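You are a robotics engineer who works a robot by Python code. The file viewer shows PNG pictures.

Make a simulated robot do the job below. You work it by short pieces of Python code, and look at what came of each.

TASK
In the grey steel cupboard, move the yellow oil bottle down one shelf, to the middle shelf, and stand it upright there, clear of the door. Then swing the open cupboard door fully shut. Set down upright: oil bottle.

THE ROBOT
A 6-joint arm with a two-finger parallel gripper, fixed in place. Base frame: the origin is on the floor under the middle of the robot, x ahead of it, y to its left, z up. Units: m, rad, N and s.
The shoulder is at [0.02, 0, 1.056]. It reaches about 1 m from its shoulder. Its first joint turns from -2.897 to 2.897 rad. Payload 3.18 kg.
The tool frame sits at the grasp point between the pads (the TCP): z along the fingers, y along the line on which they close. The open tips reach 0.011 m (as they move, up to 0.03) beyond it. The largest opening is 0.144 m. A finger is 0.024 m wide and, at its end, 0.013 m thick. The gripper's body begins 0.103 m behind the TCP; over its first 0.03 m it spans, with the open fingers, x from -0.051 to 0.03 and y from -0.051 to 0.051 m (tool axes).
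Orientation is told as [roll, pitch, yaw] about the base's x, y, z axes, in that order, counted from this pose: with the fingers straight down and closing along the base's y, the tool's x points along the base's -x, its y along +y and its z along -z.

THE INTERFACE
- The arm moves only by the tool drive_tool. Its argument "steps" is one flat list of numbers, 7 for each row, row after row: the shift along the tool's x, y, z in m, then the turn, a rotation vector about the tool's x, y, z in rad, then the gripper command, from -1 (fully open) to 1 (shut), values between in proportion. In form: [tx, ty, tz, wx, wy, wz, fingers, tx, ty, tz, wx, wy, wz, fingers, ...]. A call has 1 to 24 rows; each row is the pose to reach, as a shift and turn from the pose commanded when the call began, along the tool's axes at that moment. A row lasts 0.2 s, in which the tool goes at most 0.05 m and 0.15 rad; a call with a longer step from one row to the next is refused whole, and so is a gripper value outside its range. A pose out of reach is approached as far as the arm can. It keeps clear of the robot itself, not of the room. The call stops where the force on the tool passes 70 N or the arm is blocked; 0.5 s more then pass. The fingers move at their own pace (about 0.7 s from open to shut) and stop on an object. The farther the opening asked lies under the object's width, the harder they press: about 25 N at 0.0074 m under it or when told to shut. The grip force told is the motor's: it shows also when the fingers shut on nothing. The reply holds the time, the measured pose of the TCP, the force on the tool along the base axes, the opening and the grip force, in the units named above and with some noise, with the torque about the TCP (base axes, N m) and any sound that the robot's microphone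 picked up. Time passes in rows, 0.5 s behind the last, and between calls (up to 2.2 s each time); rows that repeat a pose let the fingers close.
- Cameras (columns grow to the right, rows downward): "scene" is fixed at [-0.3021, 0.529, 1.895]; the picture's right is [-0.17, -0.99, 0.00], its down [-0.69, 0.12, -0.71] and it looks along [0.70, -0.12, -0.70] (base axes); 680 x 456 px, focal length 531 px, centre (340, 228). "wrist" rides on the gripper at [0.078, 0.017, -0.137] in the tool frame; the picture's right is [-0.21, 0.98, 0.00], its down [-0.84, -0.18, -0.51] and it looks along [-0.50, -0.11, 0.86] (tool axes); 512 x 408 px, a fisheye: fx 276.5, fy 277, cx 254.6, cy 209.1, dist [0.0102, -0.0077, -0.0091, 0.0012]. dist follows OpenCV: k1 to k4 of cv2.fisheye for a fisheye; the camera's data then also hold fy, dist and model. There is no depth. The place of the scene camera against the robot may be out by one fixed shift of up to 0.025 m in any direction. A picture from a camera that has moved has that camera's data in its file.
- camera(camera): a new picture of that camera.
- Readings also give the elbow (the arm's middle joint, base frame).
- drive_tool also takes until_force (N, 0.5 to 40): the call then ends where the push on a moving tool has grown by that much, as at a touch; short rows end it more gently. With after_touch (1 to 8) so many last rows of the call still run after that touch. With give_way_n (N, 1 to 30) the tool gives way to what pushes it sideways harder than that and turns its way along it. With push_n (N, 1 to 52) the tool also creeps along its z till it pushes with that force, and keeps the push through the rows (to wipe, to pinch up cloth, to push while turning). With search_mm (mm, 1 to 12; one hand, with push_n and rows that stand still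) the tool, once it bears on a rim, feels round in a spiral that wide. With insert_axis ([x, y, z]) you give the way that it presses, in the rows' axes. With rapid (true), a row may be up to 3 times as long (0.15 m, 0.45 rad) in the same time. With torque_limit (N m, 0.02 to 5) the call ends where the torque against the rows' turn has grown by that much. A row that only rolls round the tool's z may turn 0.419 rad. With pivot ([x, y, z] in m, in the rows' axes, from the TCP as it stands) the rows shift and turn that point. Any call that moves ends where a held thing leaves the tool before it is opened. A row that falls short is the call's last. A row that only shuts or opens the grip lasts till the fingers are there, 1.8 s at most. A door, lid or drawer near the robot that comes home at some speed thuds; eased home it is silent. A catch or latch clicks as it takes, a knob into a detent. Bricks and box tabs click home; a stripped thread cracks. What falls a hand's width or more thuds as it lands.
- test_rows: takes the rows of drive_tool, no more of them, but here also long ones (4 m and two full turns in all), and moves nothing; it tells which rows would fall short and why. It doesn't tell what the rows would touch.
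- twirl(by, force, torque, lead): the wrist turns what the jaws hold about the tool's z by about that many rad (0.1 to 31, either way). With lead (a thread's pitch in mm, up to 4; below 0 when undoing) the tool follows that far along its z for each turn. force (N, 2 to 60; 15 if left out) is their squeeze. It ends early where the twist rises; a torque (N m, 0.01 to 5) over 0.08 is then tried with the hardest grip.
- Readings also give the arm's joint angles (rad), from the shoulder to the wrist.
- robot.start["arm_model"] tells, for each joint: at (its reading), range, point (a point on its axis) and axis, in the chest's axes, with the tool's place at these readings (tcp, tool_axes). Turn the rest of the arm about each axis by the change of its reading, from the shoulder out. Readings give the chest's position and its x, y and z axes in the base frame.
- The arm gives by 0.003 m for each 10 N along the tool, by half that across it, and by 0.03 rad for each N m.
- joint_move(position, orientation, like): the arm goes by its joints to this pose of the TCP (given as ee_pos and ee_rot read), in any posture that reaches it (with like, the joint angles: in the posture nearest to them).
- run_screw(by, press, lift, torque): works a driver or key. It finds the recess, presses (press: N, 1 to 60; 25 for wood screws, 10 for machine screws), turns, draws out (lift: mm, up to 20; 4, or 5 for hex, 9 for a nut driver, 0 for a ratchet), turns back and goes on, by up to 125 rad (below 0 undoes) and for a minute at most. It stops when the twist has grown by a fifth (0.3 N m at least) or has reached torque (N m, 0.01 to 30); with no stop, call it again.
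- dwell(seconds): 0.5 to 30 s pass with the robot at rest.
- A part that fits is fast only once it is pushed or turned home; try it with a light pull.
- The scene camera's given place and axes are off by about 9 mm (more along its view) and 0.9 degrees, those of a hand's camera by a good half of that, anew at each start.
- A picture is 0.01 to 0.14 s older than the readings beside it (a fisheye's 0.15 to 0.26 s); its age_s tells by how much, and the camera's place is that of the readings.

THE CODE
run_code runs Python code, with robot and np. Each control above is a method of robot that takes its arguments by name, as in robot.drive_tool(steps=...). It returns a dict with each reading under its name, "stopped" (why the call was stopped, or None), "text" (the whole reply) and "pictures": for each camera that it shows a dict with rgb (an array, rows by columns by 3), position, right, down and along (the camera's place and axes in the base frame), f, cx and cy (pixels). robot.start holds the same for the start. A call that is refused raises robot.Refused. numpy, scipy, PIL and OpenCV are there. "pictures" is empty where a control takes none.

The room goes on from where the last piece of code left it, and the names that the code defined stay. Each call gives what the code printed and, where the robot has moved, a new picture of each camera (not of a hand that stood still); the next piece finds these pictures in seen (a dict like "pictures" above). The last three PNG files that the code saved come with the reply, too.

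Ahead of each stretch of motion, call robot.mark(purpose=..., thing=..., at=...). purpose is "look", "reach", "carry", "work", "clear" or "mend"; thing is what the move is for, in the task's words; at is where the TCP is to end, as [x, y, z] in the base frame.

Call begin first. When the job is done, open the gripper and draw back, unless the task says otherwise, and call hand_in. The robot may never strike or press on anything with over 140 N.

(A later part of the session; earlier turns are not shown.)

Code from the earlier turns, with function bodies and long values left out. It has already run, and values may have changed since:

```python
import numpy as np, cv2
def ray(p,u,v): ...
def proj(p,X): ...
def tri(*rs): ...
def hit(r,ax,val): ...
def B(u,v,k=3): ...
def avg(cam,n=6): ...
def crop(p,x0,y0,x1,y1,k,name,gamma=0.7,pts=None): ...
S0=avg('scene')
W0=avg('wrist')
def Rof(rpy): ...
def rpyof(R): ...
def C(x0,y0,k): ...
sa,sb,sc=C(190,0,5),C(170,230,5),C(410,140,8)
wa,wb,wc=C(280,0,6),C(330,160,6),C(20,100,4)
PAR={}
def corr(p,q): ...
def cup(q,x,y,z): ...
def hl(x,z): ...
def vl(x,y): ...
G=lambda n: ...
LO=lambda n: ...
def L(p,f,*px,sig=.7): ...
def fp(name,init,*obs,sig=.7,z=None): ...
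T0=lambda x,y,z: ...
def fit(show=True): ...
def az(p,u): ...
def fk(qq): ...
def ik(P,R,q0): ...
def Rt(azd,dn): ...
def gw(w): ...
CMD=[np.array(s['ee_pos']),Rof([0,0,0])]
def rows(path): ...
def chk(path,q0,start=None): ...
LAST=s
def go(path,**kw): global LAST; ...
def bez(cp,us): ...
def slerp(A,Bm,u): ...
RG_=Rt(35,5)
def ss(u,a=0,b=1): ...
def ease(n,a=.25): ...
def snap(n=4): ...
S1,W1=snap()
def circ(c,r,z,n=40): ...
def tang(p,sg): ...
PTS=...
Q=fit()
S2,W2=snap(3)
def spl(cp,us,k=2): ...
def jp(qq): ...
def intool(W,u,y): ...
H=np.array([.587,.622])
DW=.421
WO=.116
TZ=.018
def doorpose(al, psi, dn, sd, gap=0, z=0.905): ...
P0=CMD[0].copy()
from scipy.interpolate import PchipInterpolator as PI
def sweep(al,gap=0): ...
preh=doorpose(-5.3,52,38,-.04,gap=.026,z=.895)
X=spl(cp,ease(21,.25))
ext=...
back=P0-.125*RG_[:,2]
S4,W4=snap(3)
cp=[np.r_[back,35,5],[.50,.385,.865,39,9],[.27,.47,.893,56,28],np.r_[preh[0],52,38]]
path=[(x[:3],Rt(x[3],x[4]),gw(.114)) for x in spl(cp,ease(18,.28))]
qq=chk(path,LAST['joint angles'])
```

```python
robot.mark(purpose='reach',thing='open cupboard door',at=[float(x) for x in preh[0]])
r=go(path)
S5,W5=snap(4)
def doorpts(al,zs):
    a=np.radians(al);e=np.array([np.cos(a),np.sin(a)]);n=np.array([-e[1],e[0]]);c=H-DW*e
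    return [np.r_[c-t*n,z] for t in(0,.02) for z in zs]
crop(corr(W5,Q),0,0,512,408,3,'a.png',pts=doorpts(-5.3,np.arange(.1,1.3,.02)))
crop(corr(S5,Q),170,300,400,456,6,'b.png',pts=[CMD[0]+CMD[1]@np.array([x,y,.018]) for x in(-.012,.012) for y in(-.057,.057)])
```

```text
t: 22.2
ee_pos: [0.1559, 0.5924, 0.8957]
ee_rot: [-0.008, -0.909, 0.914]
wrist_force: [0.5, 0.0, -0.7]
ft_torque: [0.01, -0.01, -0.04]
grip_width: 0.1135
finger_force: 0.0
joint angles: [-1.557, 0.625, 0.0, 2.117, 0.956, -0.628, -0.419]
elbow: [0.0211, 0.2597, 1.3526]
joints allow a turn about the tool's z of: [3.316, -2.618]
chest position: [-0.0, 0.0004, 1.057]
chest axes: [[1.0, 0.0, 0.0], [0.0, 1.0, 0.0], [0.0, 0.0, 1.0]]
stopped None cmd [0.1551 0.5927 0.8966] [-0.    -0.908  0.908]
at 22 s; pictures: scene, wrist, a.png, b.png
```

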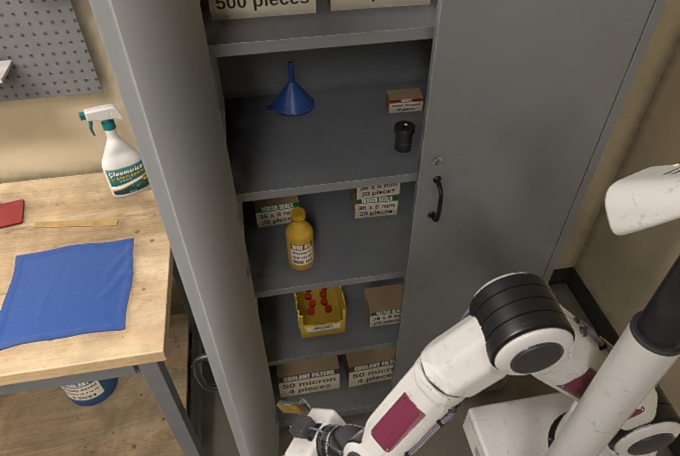

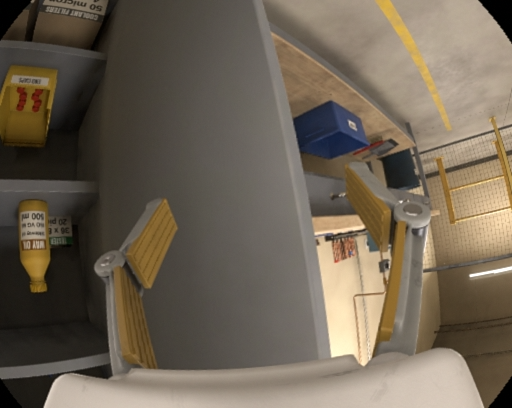

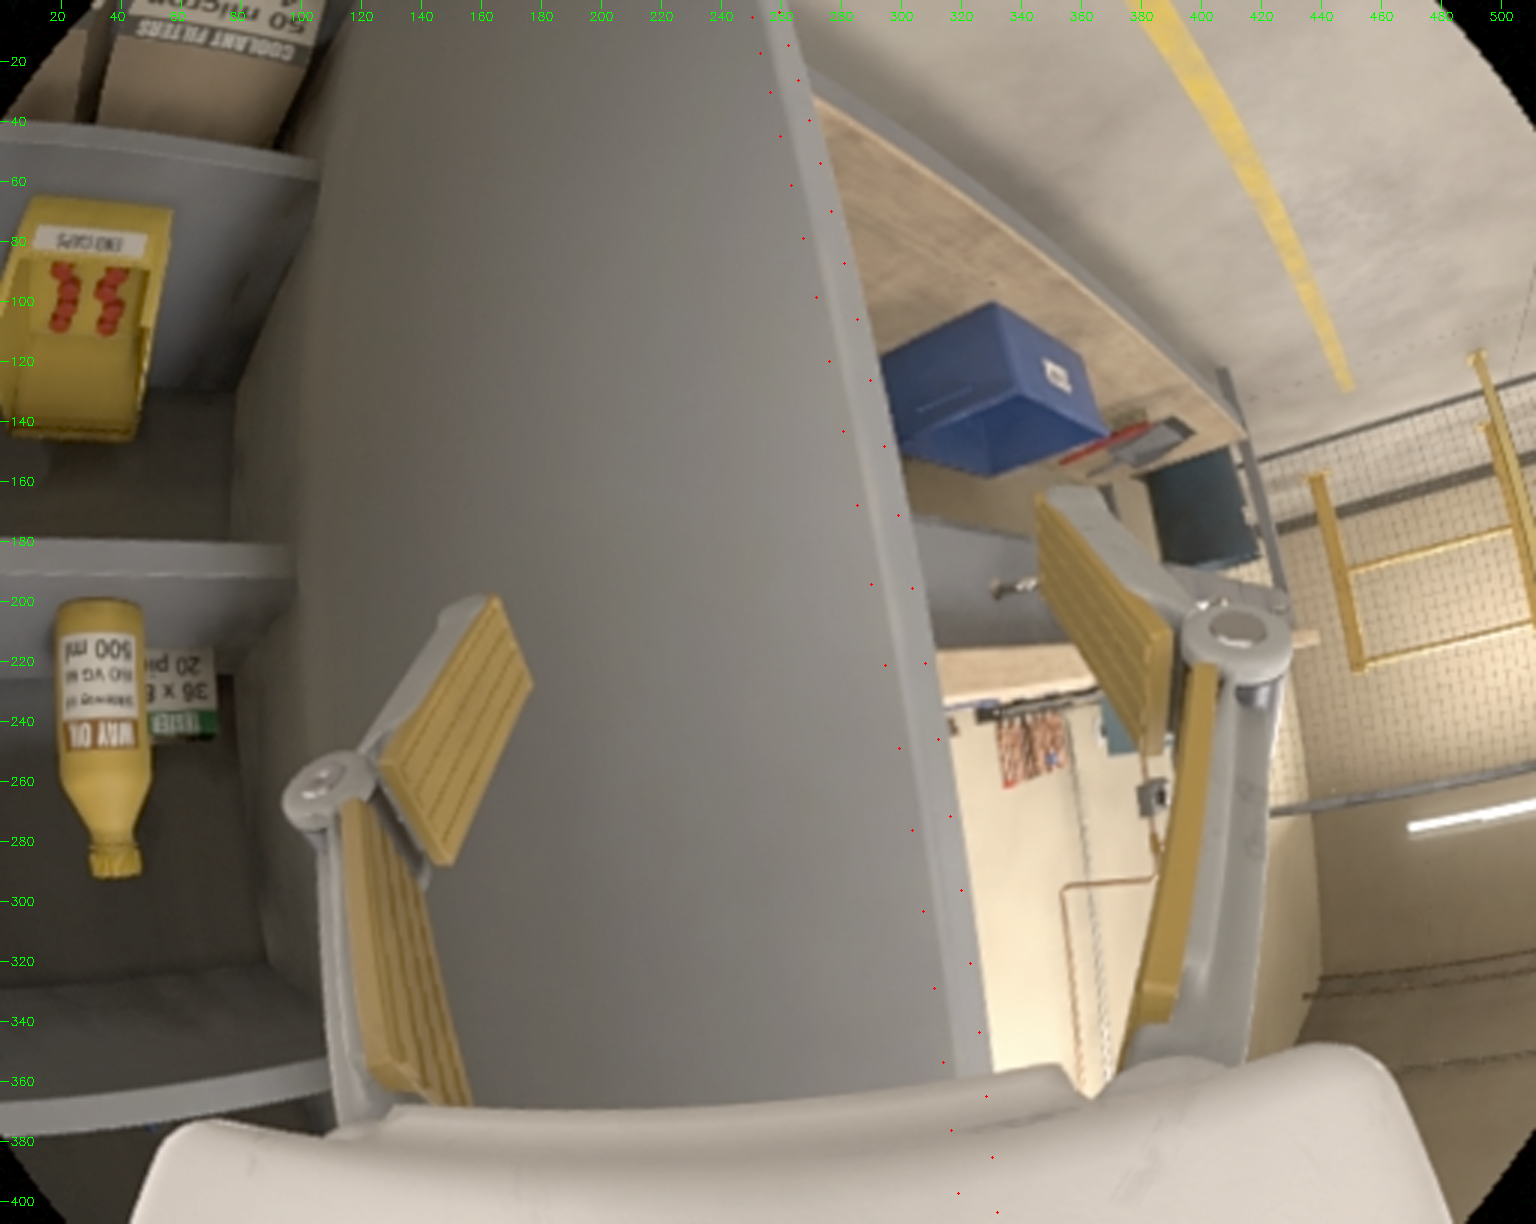

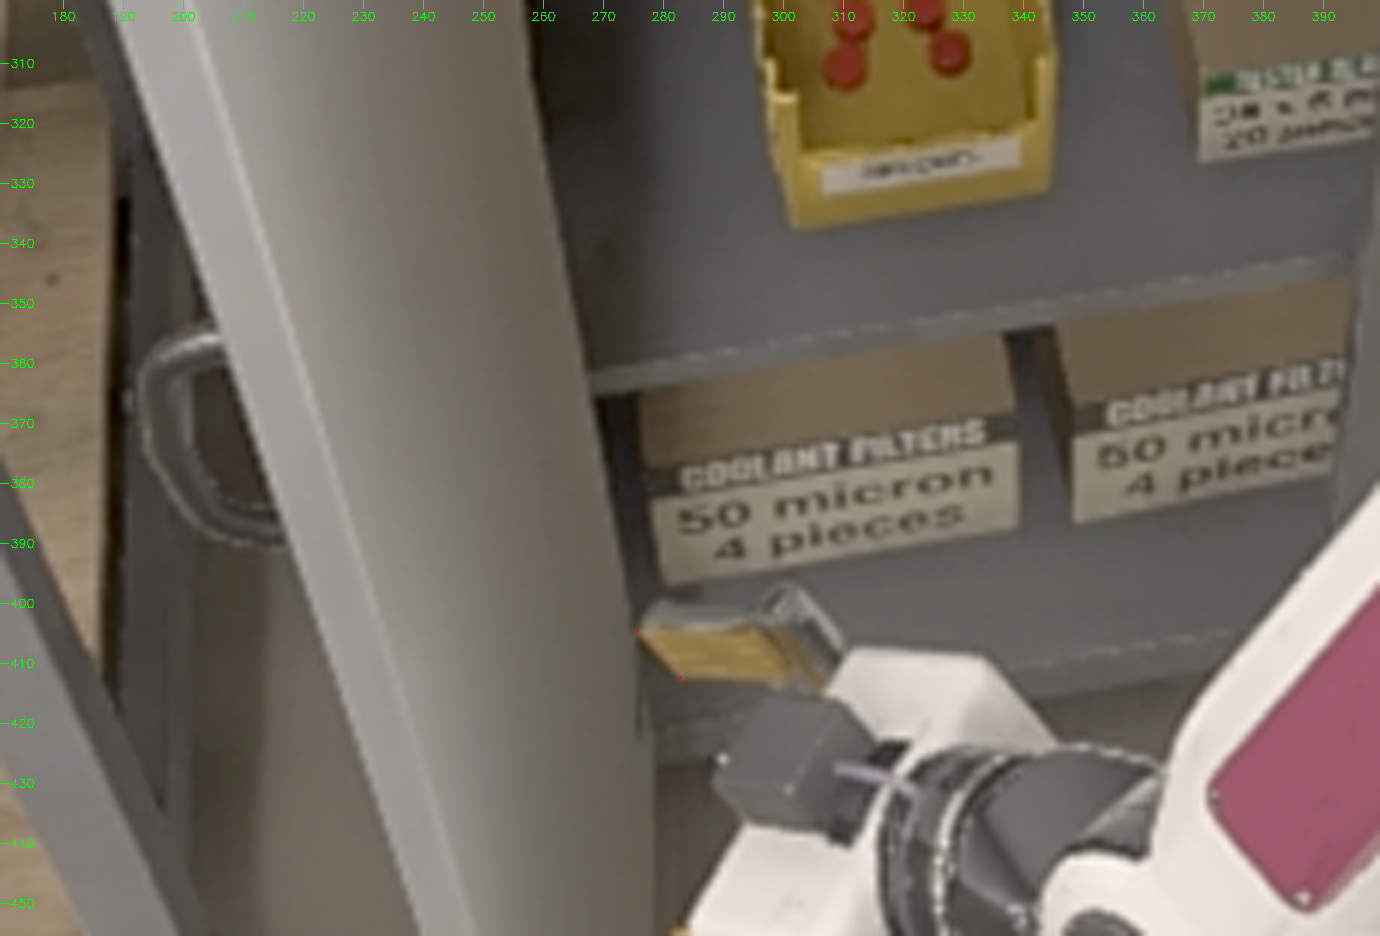

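```python
s1c=C(220,80,6);s5c=C(170,300,6)
PAR.update(cx=(.168,1),cy=(.661,1),ix=(.166,1),iy=(.641,1))
vo=lambda q:(np.array([q['cx'],q['cy'],0]),np.array([q['cx'],q['cy'],1]))
vi=lambda q:(np.array([q['ix'],q['iy'],0]),np.array([q['ix'],q['iy'],1]))
L(W5,vo,B(785,5),B(880,355),B(942,700),B(993,1065));L(W5,vi,B(762,10),B(957,1070),sig=1.5)
L(S0,vo,B(265,0),s5c(228,350),s5c(420,932));L(S0,vi,B(330,0),s5c(195,10),s5c(475,932))
PTS+=[(S0,lambda q:W5['tcp']+W5['R']@np.array([-.012,-.057,.0175]),s5c(640,629),1),(S0,lambda q:W5['tcp']+W5['R']@np.array([.012,-.057,.0175]),s5c(682,679),1),
      (S0,lambda q:W1['tcp']+W1['R']@np.array([-.012,-.058,.017]),s1c(700,440),1)]
PAR['z2']=(.7607,.001)
Q=fit(False);print({k:round(Q[k],4) for k in ['cx','cy','ix','iy','xd','xs','ym','yr','yl','yaw','z2','z3']})
Sc=corr(S0,Q)
def tr(W,u):
    o,d=ray(Sc,*u);return W['R'].T@(o-W['tcp']),W['R'].T@d
for a,b in [((830,590),(722,760)),((895,545),(775,697)),((912,622),(790,790))]: print(tri(tr(W1,s1c(*a)),tr(W5,s5c(*b))))
# inner hinge-side edge of the door
rs=[]
for W,u in [(W0,wa(1380,980)),(W1,B(1125,430)),(W2,B(945,300,2))]:
    o,d=ray(corr(W,Q),*u);d[2]=0;o=o*[1,1,0];rs.append((o,d/np.linalg.norm(d)))
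print(tri(*rs), [hit(r_,1,.604) for r_ in rs])
print('tape',tri(ray(corr(W4,Q),446,201),ray(Sc,*sb(393,205))))
```

```text
{'cx': np.float64(0.1626), 'cy': np.float64(0.6584), 'ix': np.float64(0.1621), 'iy': np.float64(0.6414), 'xd': np.float64(0.5868), 'xs': np.float64(0.613), 'ym': np.float64(0.1971), 'yr': np.float64(-0.2256), 'yl': np.float64(0.6204), 'yaw': np.float64(0.0001), 'z2': np.float64(0.7614), 'z3': np.float64(1.1082)}
(array([-0.0423,  0.0057, -0.1076]), [0.0019, 0.0019])
(array([-0.0466, -0.0165, -0.1149]), [0.0013, 0.0013])
(array([-0.0509,  0.0142, -0.1503]), [0.0013, 0.0013])
(array([0.5859, 0.6117, 0.    ]), [0.0016, 0.0009, 0.0008]) [array([0.5807, 0.604 , 0.    ]), array([0.5819, 0.604 , 0.    ]), array([0.5849, 0.604 , 0.    ])]
tape (array([0.5635, 0.6054, 0.9145]), [0.0057, 0.0057])
at 22 s; pictures: none, as the robot has not moved
```

```python
H=np.array([.586,.624]);DW=.4245;WO=.1135;A0=-4.7
hook=sweep(A0,gap=.004);Pc,Rc=CMD[0].copy(),CMD[1].copy()
tipo=np.array([-.012,WO/2,TZ]);t0=Pc+Rc@tipo;t1=hook[0]+hook[1]@tipo
us=ease(7,.45)
tp=bez([t0,t1+[-.012,.018,0],t1],us)
p1=[(t-slerp(Rc,hook[1],u)@tipo,slerp(Rc,hook[1],u),gw(.114)) for t,u in zip(tp,us)]
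p2=[sweep(A0+(35-A0)*u,gap=.004*max(0,1-u*12)) for u in ease(17,.35)]
qq=chk(p1+p2,LAST['joint angles']);print(tp.round(3))
t=robot.test_rows(steps=rows(p1+p2))['text'];print(t)
if t.startswith('every'):
    robot.mark(purpose='reach',thing='open cupboard door',at=[float(x) for x in hook[0]])
    r=go(p1)
    if not r['stopped'] and np.linalg.norm(r['wrist_force'])<8:
        robot.mark(purpose='work',thing='open cupboard door',at=[float(x) for x in p2[-1][0]])
        r=go(p2)
        S6,W6=snap(3)
        crop(corr(W6,Q),0,0,512,408,2,'a.png',pts=doorpts(35,np.arange(.1,1.3,.02)))
        crop(corr(S6,Q),170,100,560,456,3,'b.png',pts=doorpts(35,np.arange(.1,1.8,.02)))
```

```text
[0.157 0.594 0.897] d 0.002 r 0.017 g -0.58 [-1.56  0.62  2.1   0.99 -0.62 -0.44] e 0.000 wr [0.03 0.43 1.06] el [0.02 0.26 1.35]
[0.161 0.6   0.897] d 0.007 r 0.050 g -0.58 [-1.56  0.64  2.06  1.1  -0.62 -0.51] e 0.000 wr [0.02 0.44 1.06] el [0.02 0.27 1.35]
[0.169 0.608 0.897] d 0.011 r 0.083 g -0.58 [-1.57  0.66  1.98  1.28 -0.62 -0.63] e 0.000 wr [0.02 0.47 1.07] el [0.02 0.27 1.34]
[0.179 0.618 0.897] d 0.014 r 0.104 g -0.58 [-1.57  0.69  1.88  1.49 -0.65 -0.77] e 0.000 wr [0.02 0.49 1.07] el [0.02 0.28 1.33]
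[0.189 0.622 0.898] d 0.011 r 0.083 g -0.58 [-1.57  0.72  1.81  1.64 -0.68 -0.86] e 0.000 wr [0.02 0.51 1.07] el [0.02 0.29 1.33]
[0.195 0.62  0.898] d 0.007 r 0.050 g -0.58 [-1.56  0.73  1.79  1.7  -0.7  -0.9 ] e 0.000 wr [0.02 0.52 1.08] el [0.02 0.29 1.33]
[0.196 0.617 0.898] d 0.003 r 0.017 g -0.58 [-1.56  0.73  1.78  1.72 -0.71 -0.9 ] e 0.000 wr [0.02 0.52 1.08] el [0.02 0.29 1.33]
[0.196 0.614 0.898] d 0.003 r 0.002 g -0.58 [-1.56  0.72  1.79  1.72 -0.71 -0.9 ] e 0.000 wr [0.02 0.52 1.08] el [0.02 0.29 1.33]
[0.196 0.607 0.898] d 0.008 r 0.006 g -0.58 [-1.56  0.71  1.82  1.71 -0.71 -0.88] e 0.000 wr [0.02 0.51 1.08] el [0.02 0.29 1.33]
[0.196 0.594 0.898] d 0.013 r 0.011 g -0.58 [-1.56  0.69  1.86  1.7  -0.7  -0.86] e 0.000 wr [0.03 0.5  1.08] el [0.02 0.28 1.34]
[0.196 0.577 0.899] d 0.017 r 0.016 g -0.58 [-1.56  0.66  1.91  1.7  -0.7  -0.83] e 0.000 wr [0.03 0.49 1.08] el [0.02 0.27 1.34]
[0.196 0.557 0.899] d 0.021 r 0.022 g -0.58 [-1.56  0.63  1.97  1.69 -0.69 -0.8 ] e 0.000 wr [0.03 0.47 1.08] el [0.02 0.26 1.35]
[0.197 0.531 0.899] d 0.025 r 0.029 g -0.58 [-1.55  0.59  2.04  1.69 -0.69 -0.76] e 0.000 wr [0.03 0.45 1.09] el [0.02 0.25 1.36]
[0.2   0.504 0.9  ] d 0.027 r 0.033 g -0.58 [-1.55  0.55  2.11  1.68 -0.69 -0.72] e 0.000 wr [0.03 0.43 1.09] el [0.03 0.24 1.37]
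[0.204 0.477 0.9  ] d 0.027 r 0.035 g -0.58 [-1.54  0.52  2.17  1.67 -0.69 -0.68] e 0.000 wr [0.03 0.41 1.09] el [0.03 0.23 1.38]
[0.209 0.45  0.9  ] d 0.027 r 0.036 g -0.58 [-1.52  0.49  2.24  1.66 -0.69 -0.63] e 0.000 wr [0.04 0.39 1.09] el [0.03 0.22 1.39]
[0.216 0.426 0.9  ] d 0.025 r 0.037 g -0.58 [-1.51  0.46  2.3   1.64 -0.69 -0.58] e 0.000 wr [0.04 0.37 1.09] el [0.03 0.21 1.39]
[0.222 0.403 0.9  ] d 0.023 r 0.049 g -0.58 [-1.5   0.44  2.34  1.65 -0.7  -0.54] e 0.000 wr [0.05 0.36 1.09] el [0.04 0.2  1.4 ]
[0.229 0.383 0.9  ] d 0.021 r 0.058 g -0.58 [-1.48  0.43  2.37  1.67 -0.72 -0.51] e 0.000 wr [0.05 0.35 1.09] el [0.04 0.2  1.4 ]
[0.235 0.368 0.9  ] d 0.017 r 0.052 g -0.58 [-1.47  0.42  2.39  1.69 -0.73 -0.49] e 0.000 wr [0.06 0.34 1.09] el [0.04 0.2  1.4 ]
[0.24  0.356 0.9  ] d 0.013 r 0.042 g -0.58 [-1.46  0.42  2.4   1.71 -0.74 -0.48] e 0.000 wr [0.06 0.34 1.09] el [0.04 0.19 1.4 ]
[0.243 0.348 0.9  ] d 0.009 r 0.030 g -0.58 [-1.44  0.41  2.41  1.72 -0.74 -0.48] e 0.000 wr [0.06 0.33 1.09] el [0.04 0.19 1.4 ]
[0.246 0.343 0.9  ] d 0.005 r 0.018 g -0.58 [-1.44  0.41  2.41  1.73 -0.74 -0.47] e 0.000 wr [0.06 0.33 1.09] el [0.05 0.19 1.4 ]
[0.247 0.341 0.9  ] d 0.002 r 0.006 g -0.58 [-1.43  0.41  2.41  1.73 -0.75 -0.47] e 0.000 wr [0.07 0.33 1.09] el [0.05 0.19 1.4 ]
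[[0.126 0.647 0.895]
 [0.133 0.653 0.895]
 [0.145 0.664 0.895]
 [0.161 0.676 0.895]
 [0.176 0.682 0.895]
 [0.185 0.679 0.895]
 [0.187 0.677 0.895]]
every row is in reach
t: 24.0
ee_pos: [0.1968, 0.6169, 0.8967]
ee_rot: [-0.001, -0.842, 0.518]
wrist_force: [1.1, 0.2, -0.6]
ft_torque: [-0.01, -0.03, 0.03]
grip_width: 0.1135
finger_force: 0.0
joint angles: [-1.56, 0.73, 0.0, 1.784, 1.707, -0.709, -0.895]
elbow: [0.0216, 0.2923, 1.3272]
joints allow a turn about the tool's z of: [3.84, -2.094]
chest position: [-0.0, 0.0004, 1.057]
chest axes: [[1.0, 0.0, 0.0], [0.0, 1.0, 0.0], [0.0, 0.0, 1.0]]
stopped None cmd [0.1964 0.6171 0.8981] [-0.    -0.837  0.513]
t: 27.7
ee_pos: [0.2465, 0.3412, 0.9002]
ee_rot: [0.004, -0.748, 0.054]
wrist_force: [-0.5, 0.2, -0.1]
ft_torque: [0.02, -0.01, -0.01]
grip_width: 0.1135
finger_force: 0.0
joint angles: [-1.435, 0.408, 0.0, 2.414, 1.724, -0.742, -0.468]
elbow: [0.0459, 0.1919, 1.3997]
joints allow a turn about the tool's z of: [3.491, -2.443]
chest position: [-0.0, 0.0004, 1.057]
chest axes: [[1.0, 0.0, 0.0], [0.0, 1.0, 0.0], [0.0, 0.0, 1.0]]
stopped None cmd [0.2468 0.3413 0.9   ] [ 0.    -0.75   0.053]
at 28 s; pictures: scene, wrist, a.png, b.png
```

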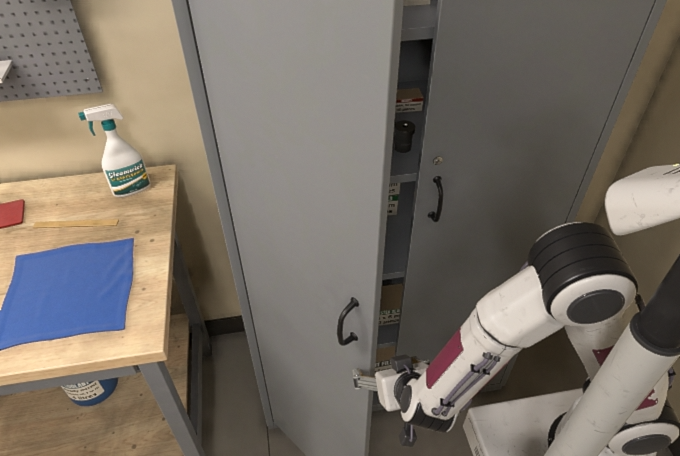

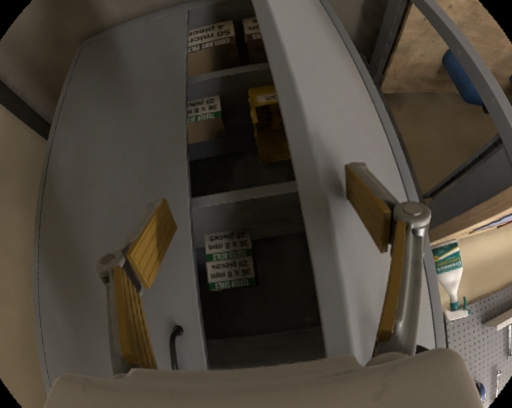

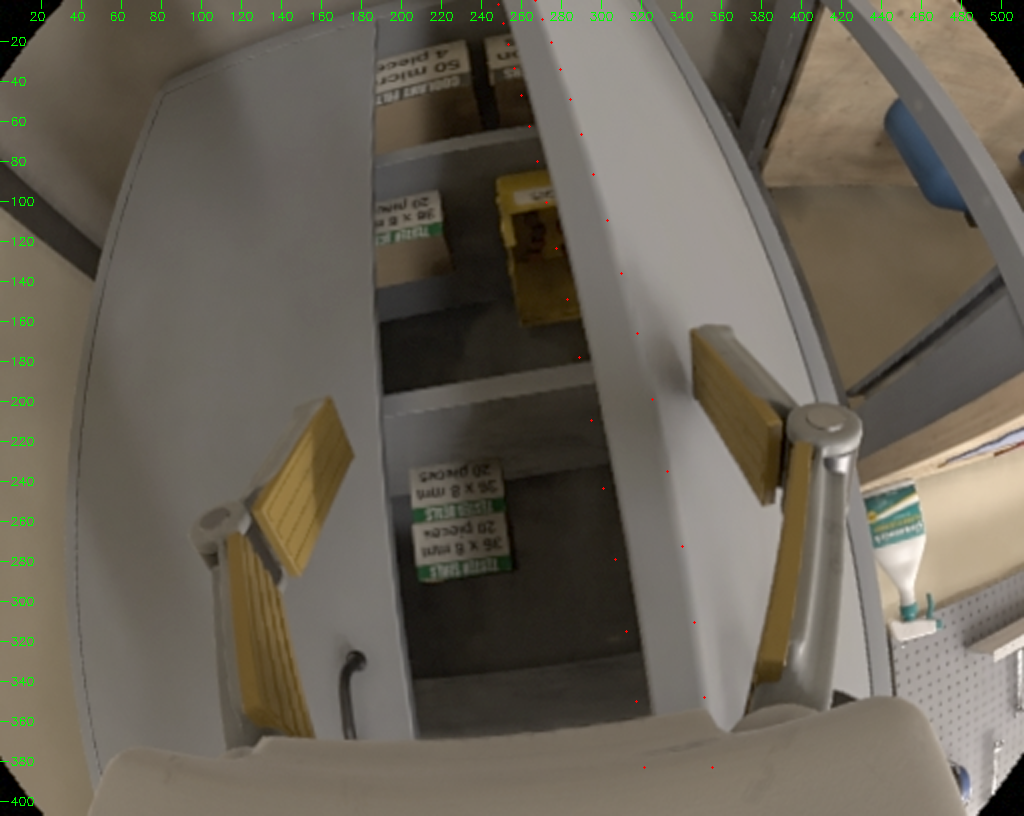

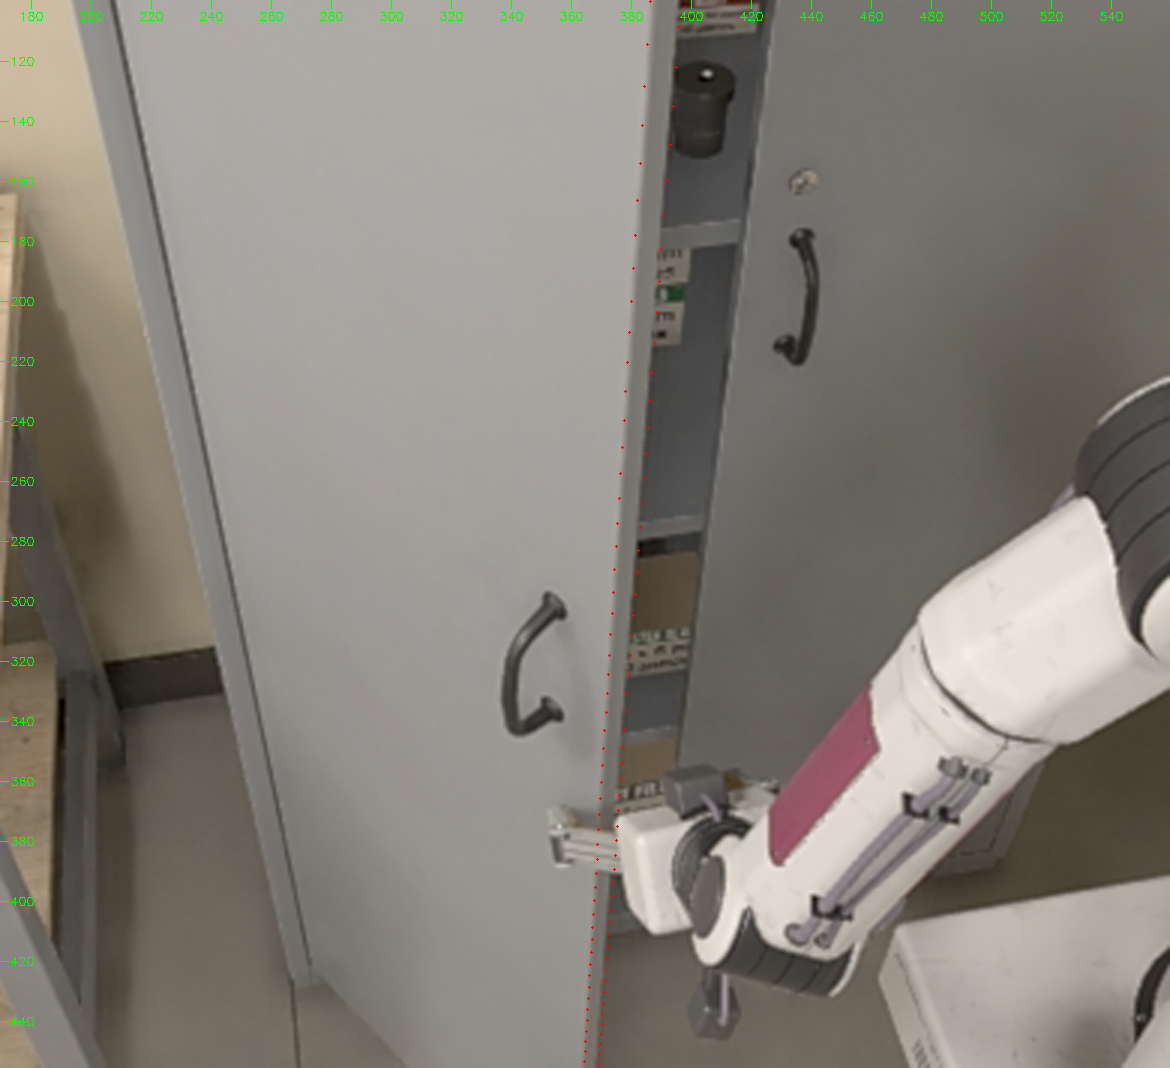

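```python
p3=[sweep(35+(87-35)*u) for u in ease(20,.35)]
t=robot.test_rows(steps=rows(p3))['text'];print(t)
if t.startswith('every'):
    robot.mark(purpose='work',thing='open cupboard door',at=[float(x) for x in p3[-1][0]])
    r=go(p3)
    S7,W7=snap(3)
    crop(corr(W7,Q),0,0,512,408,2,'a.png',pts=doorpts(87,np.arange(.1,1.3,.02)))
    crop(corr(S7,Q),250,100,560,456,3,'b.png')
```

```text
every row is in reach
t: 32.1
ee_pos: [0.5322, 0.1848, 0.8951]
ee_rot: [0.004, -0.939, -0.237]
wrist_force: [-0.2, 0.3, -0.3]
ft_torque: [-0.01, -0.05, 0.0]
grip_width: 0.1135
finger_force: 0.0
joint angles: [-0.654, 0.585, 0.0, 2.264, 1.098, -0.778, -0.319]
elbow: [0.2162, 0.1535, 1.3633]
joints allow a turn about the tool's z of: [3.316, -2.618]
chest position: [-0.0, 0.0004, 1.057]
chest axes: [[1.0, 0.0, 0.0], [0.0, 1.0, 0.0], [0.0, 0.0, 1.0]]
heard: click
stopped None cmd [0.5315 0.1836 0.896 ] [ 0.    -0.938 -0.231]
at 32 s; pictures: scene, wrist, a.png, b.png
```

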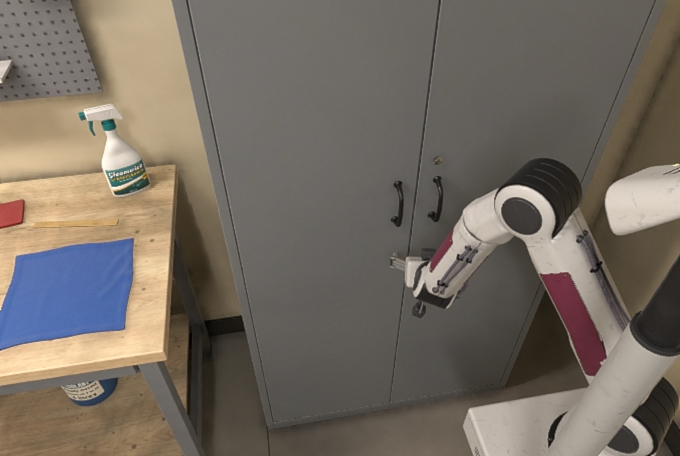

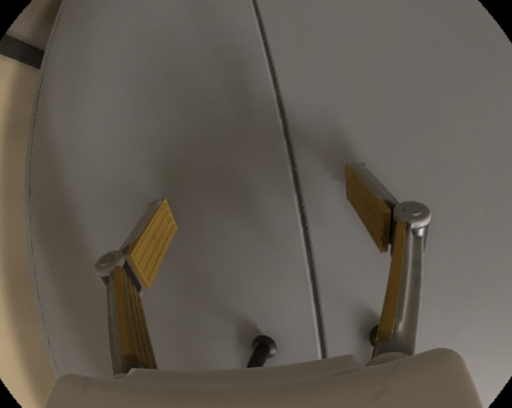

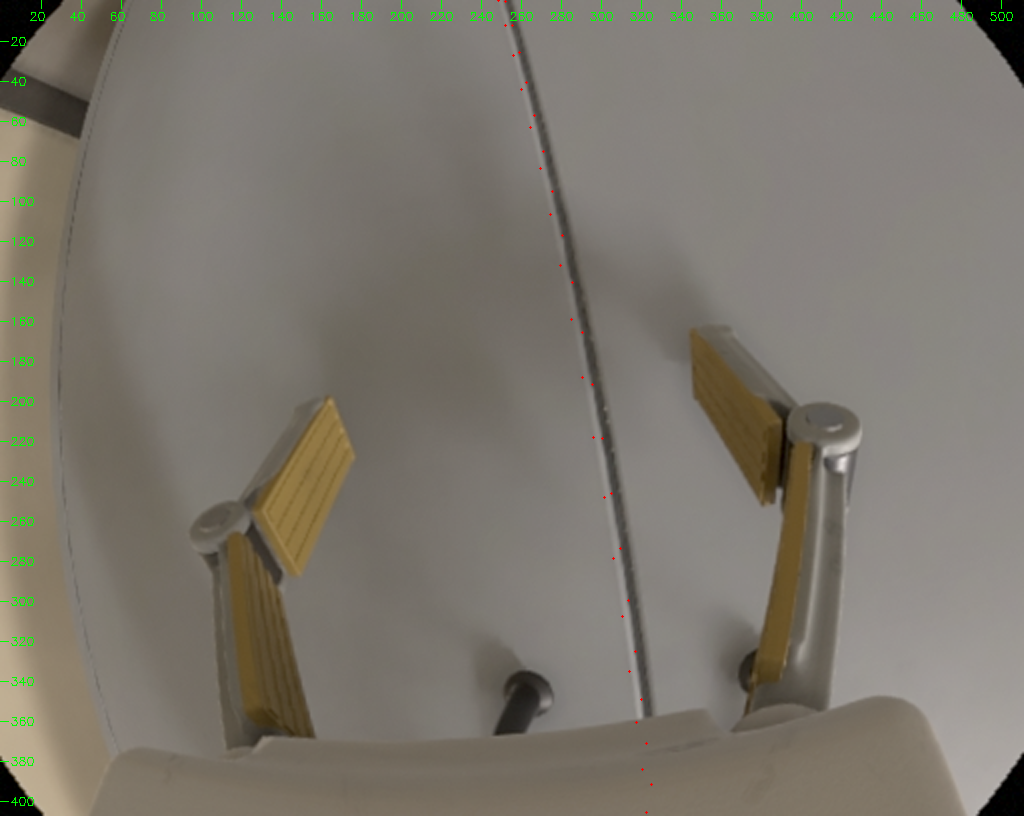

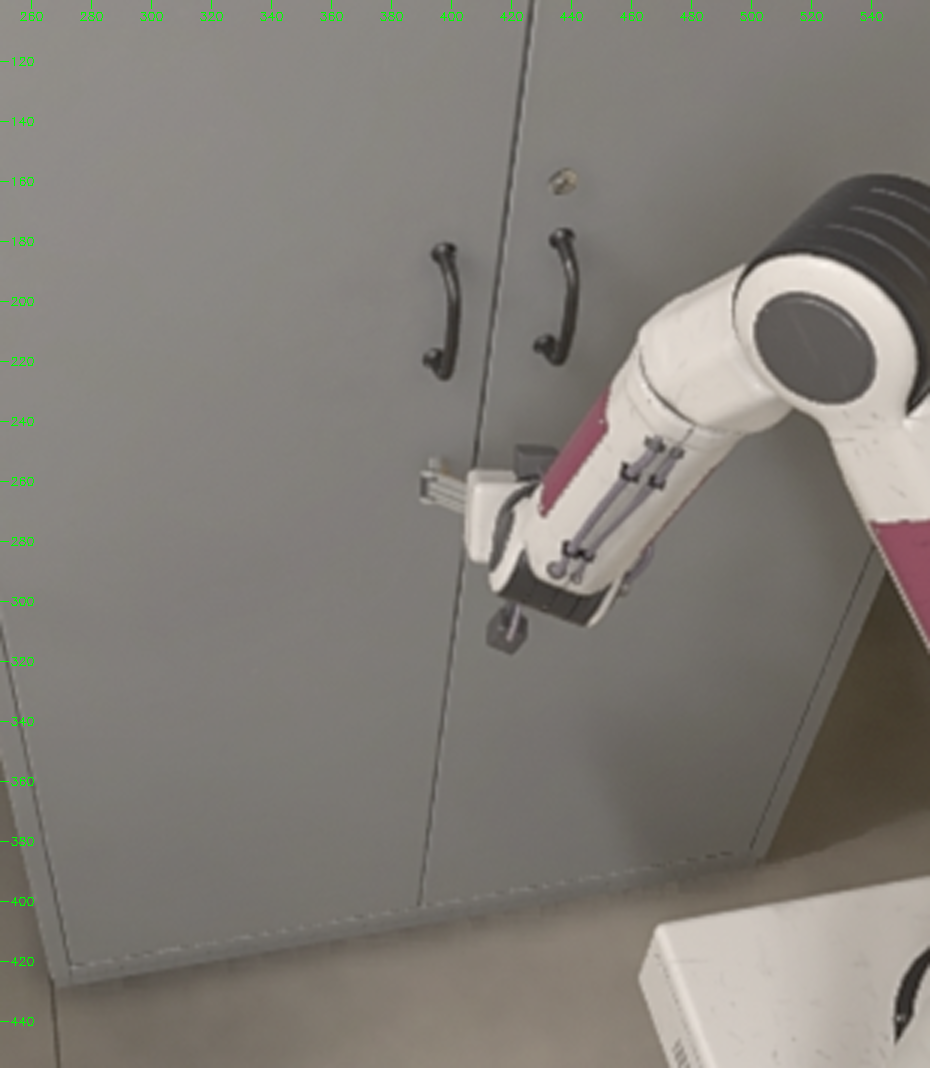

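```python
S7=avg('scene',8);Sc=corr(S7,Q);c7=C(250,100,3)
print([hit(ray(Sc,*c7(*u)),0,Q['xd']) for u in [(444,253),(434,359),(562,239),(545,344)]])
pts=[cup(Q,Q['xd'],Q['ym']+.001+sg*.0455,z) for sg in(-1,1) for z in (1.107,.995)]
crop(Sc,380,150,460,240,12,'a.png',pts=pts)
crop(Sc,330,370,450,430,10,'b.png')
```

```text
[array([0.5868, 0.2449, 1.1039]), array([0.5868, 0.2452, 0.9933]), array([0.5868, 0.1521, 1.1036]), array([0.5868, 0.1526, 0.9941])]
at 32 s; pictures: a.png, b.png
```

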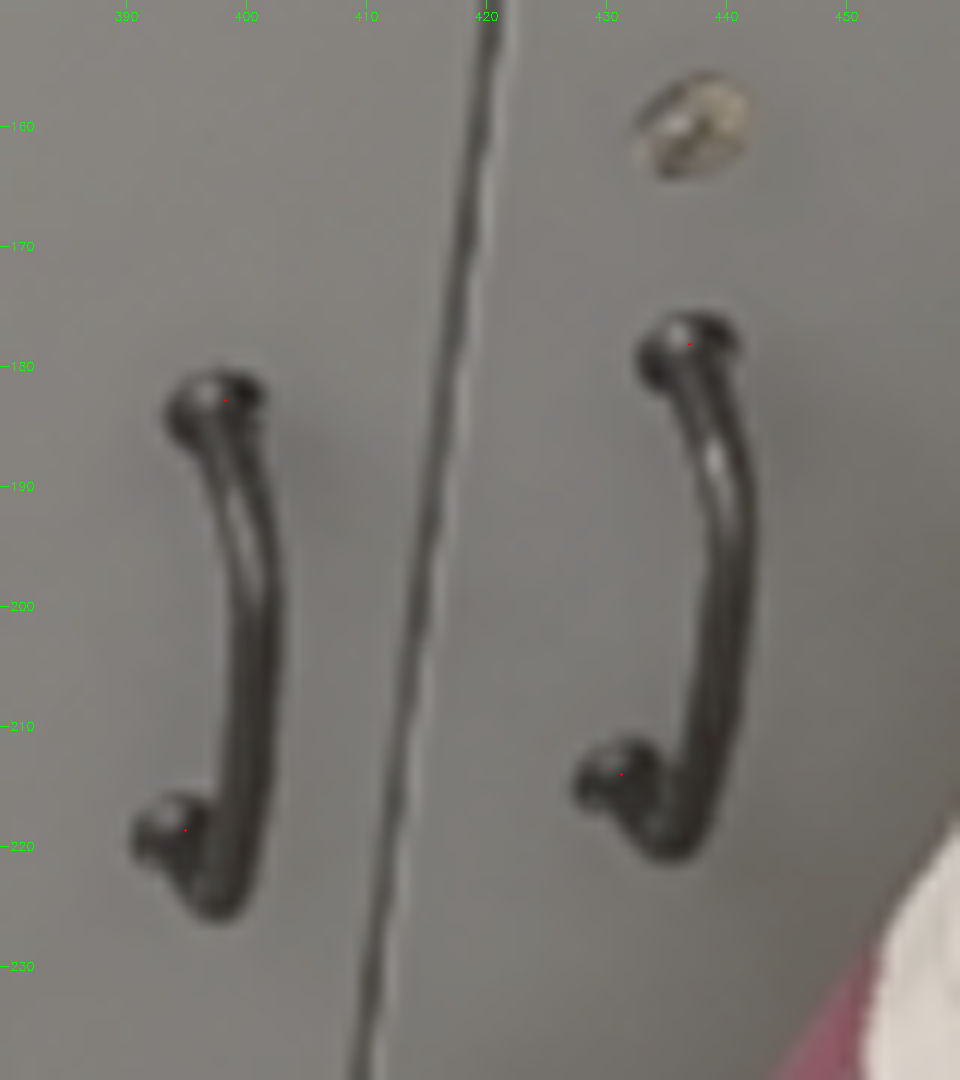

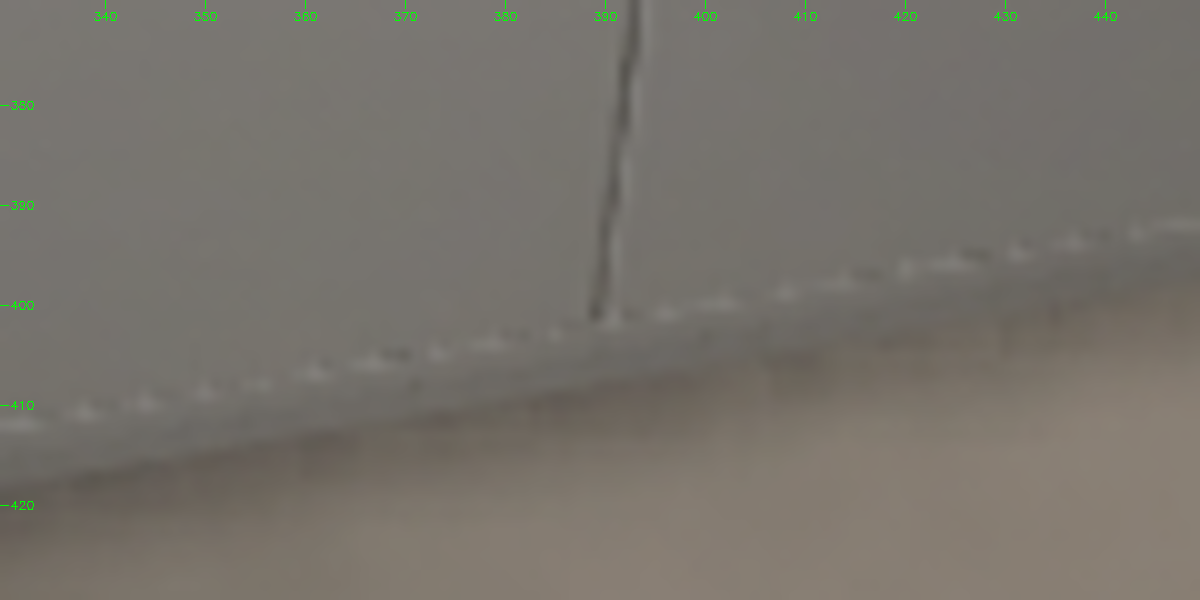

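```python
Pc,Rc=CMD[0].copy(),CMD[1].copy();Pe=np.array([.415,.21,.98]);Re=Rt(-13,45)
path=[(Pc+(Pe-Pc)*u,slerp(Rc,Re,u),gw(.114+.03*u)) for u in ease(8,.45)]
t=robot.test_rows(steps=rows(path))['text'];print(t)
if t.startswith('every'):
    robot.mark(purpose='clear',thing='cupboard door',at=[float(x) for x in Pe]);r=go(path)
```

```text
every row is in reach
t: 34.2
ee_pos: [0.4157, 0.2121, 0.9782]
ee_rot: [-0.003, -0.789, -0.226]
wrist_force: [-0.7, -1.1, 0.2]
ft_torque: [0.04, 0.02, 0.01]
grip_width: 0.1436
finger_force: 0.1
joint angles: [-0.876, 0.218, 0.0, 2.372, 1.724, -0.698, -0.82]
elbow: [0.0982, 0.0925, 1.4307]
joints allow a turn about the tool's z of: [3.84, -2.094]
chest position: [-0.0, 0.0004, 1.057]
chest axes: [[1.0, 0.0, 0.0], [0.0, 1.0, 0.0], [0.0, 0.0, 1.0]]
stopped None cmd [0.415 0.21  0.98 ] [-0.    -0.785 -0.227]
at 34 s; pictures: scene, wrist
```

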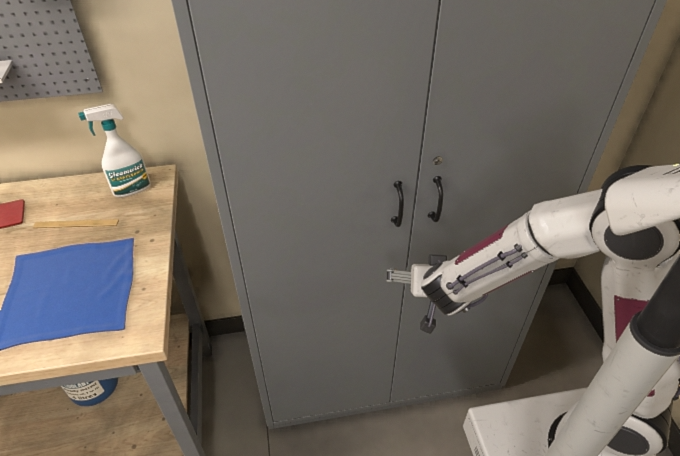

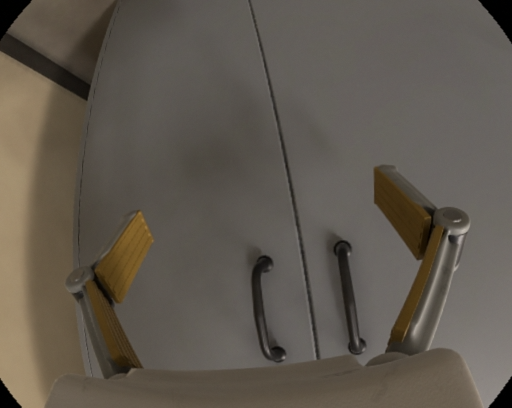

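Request:
hand_in()

```text
Handed in.
```

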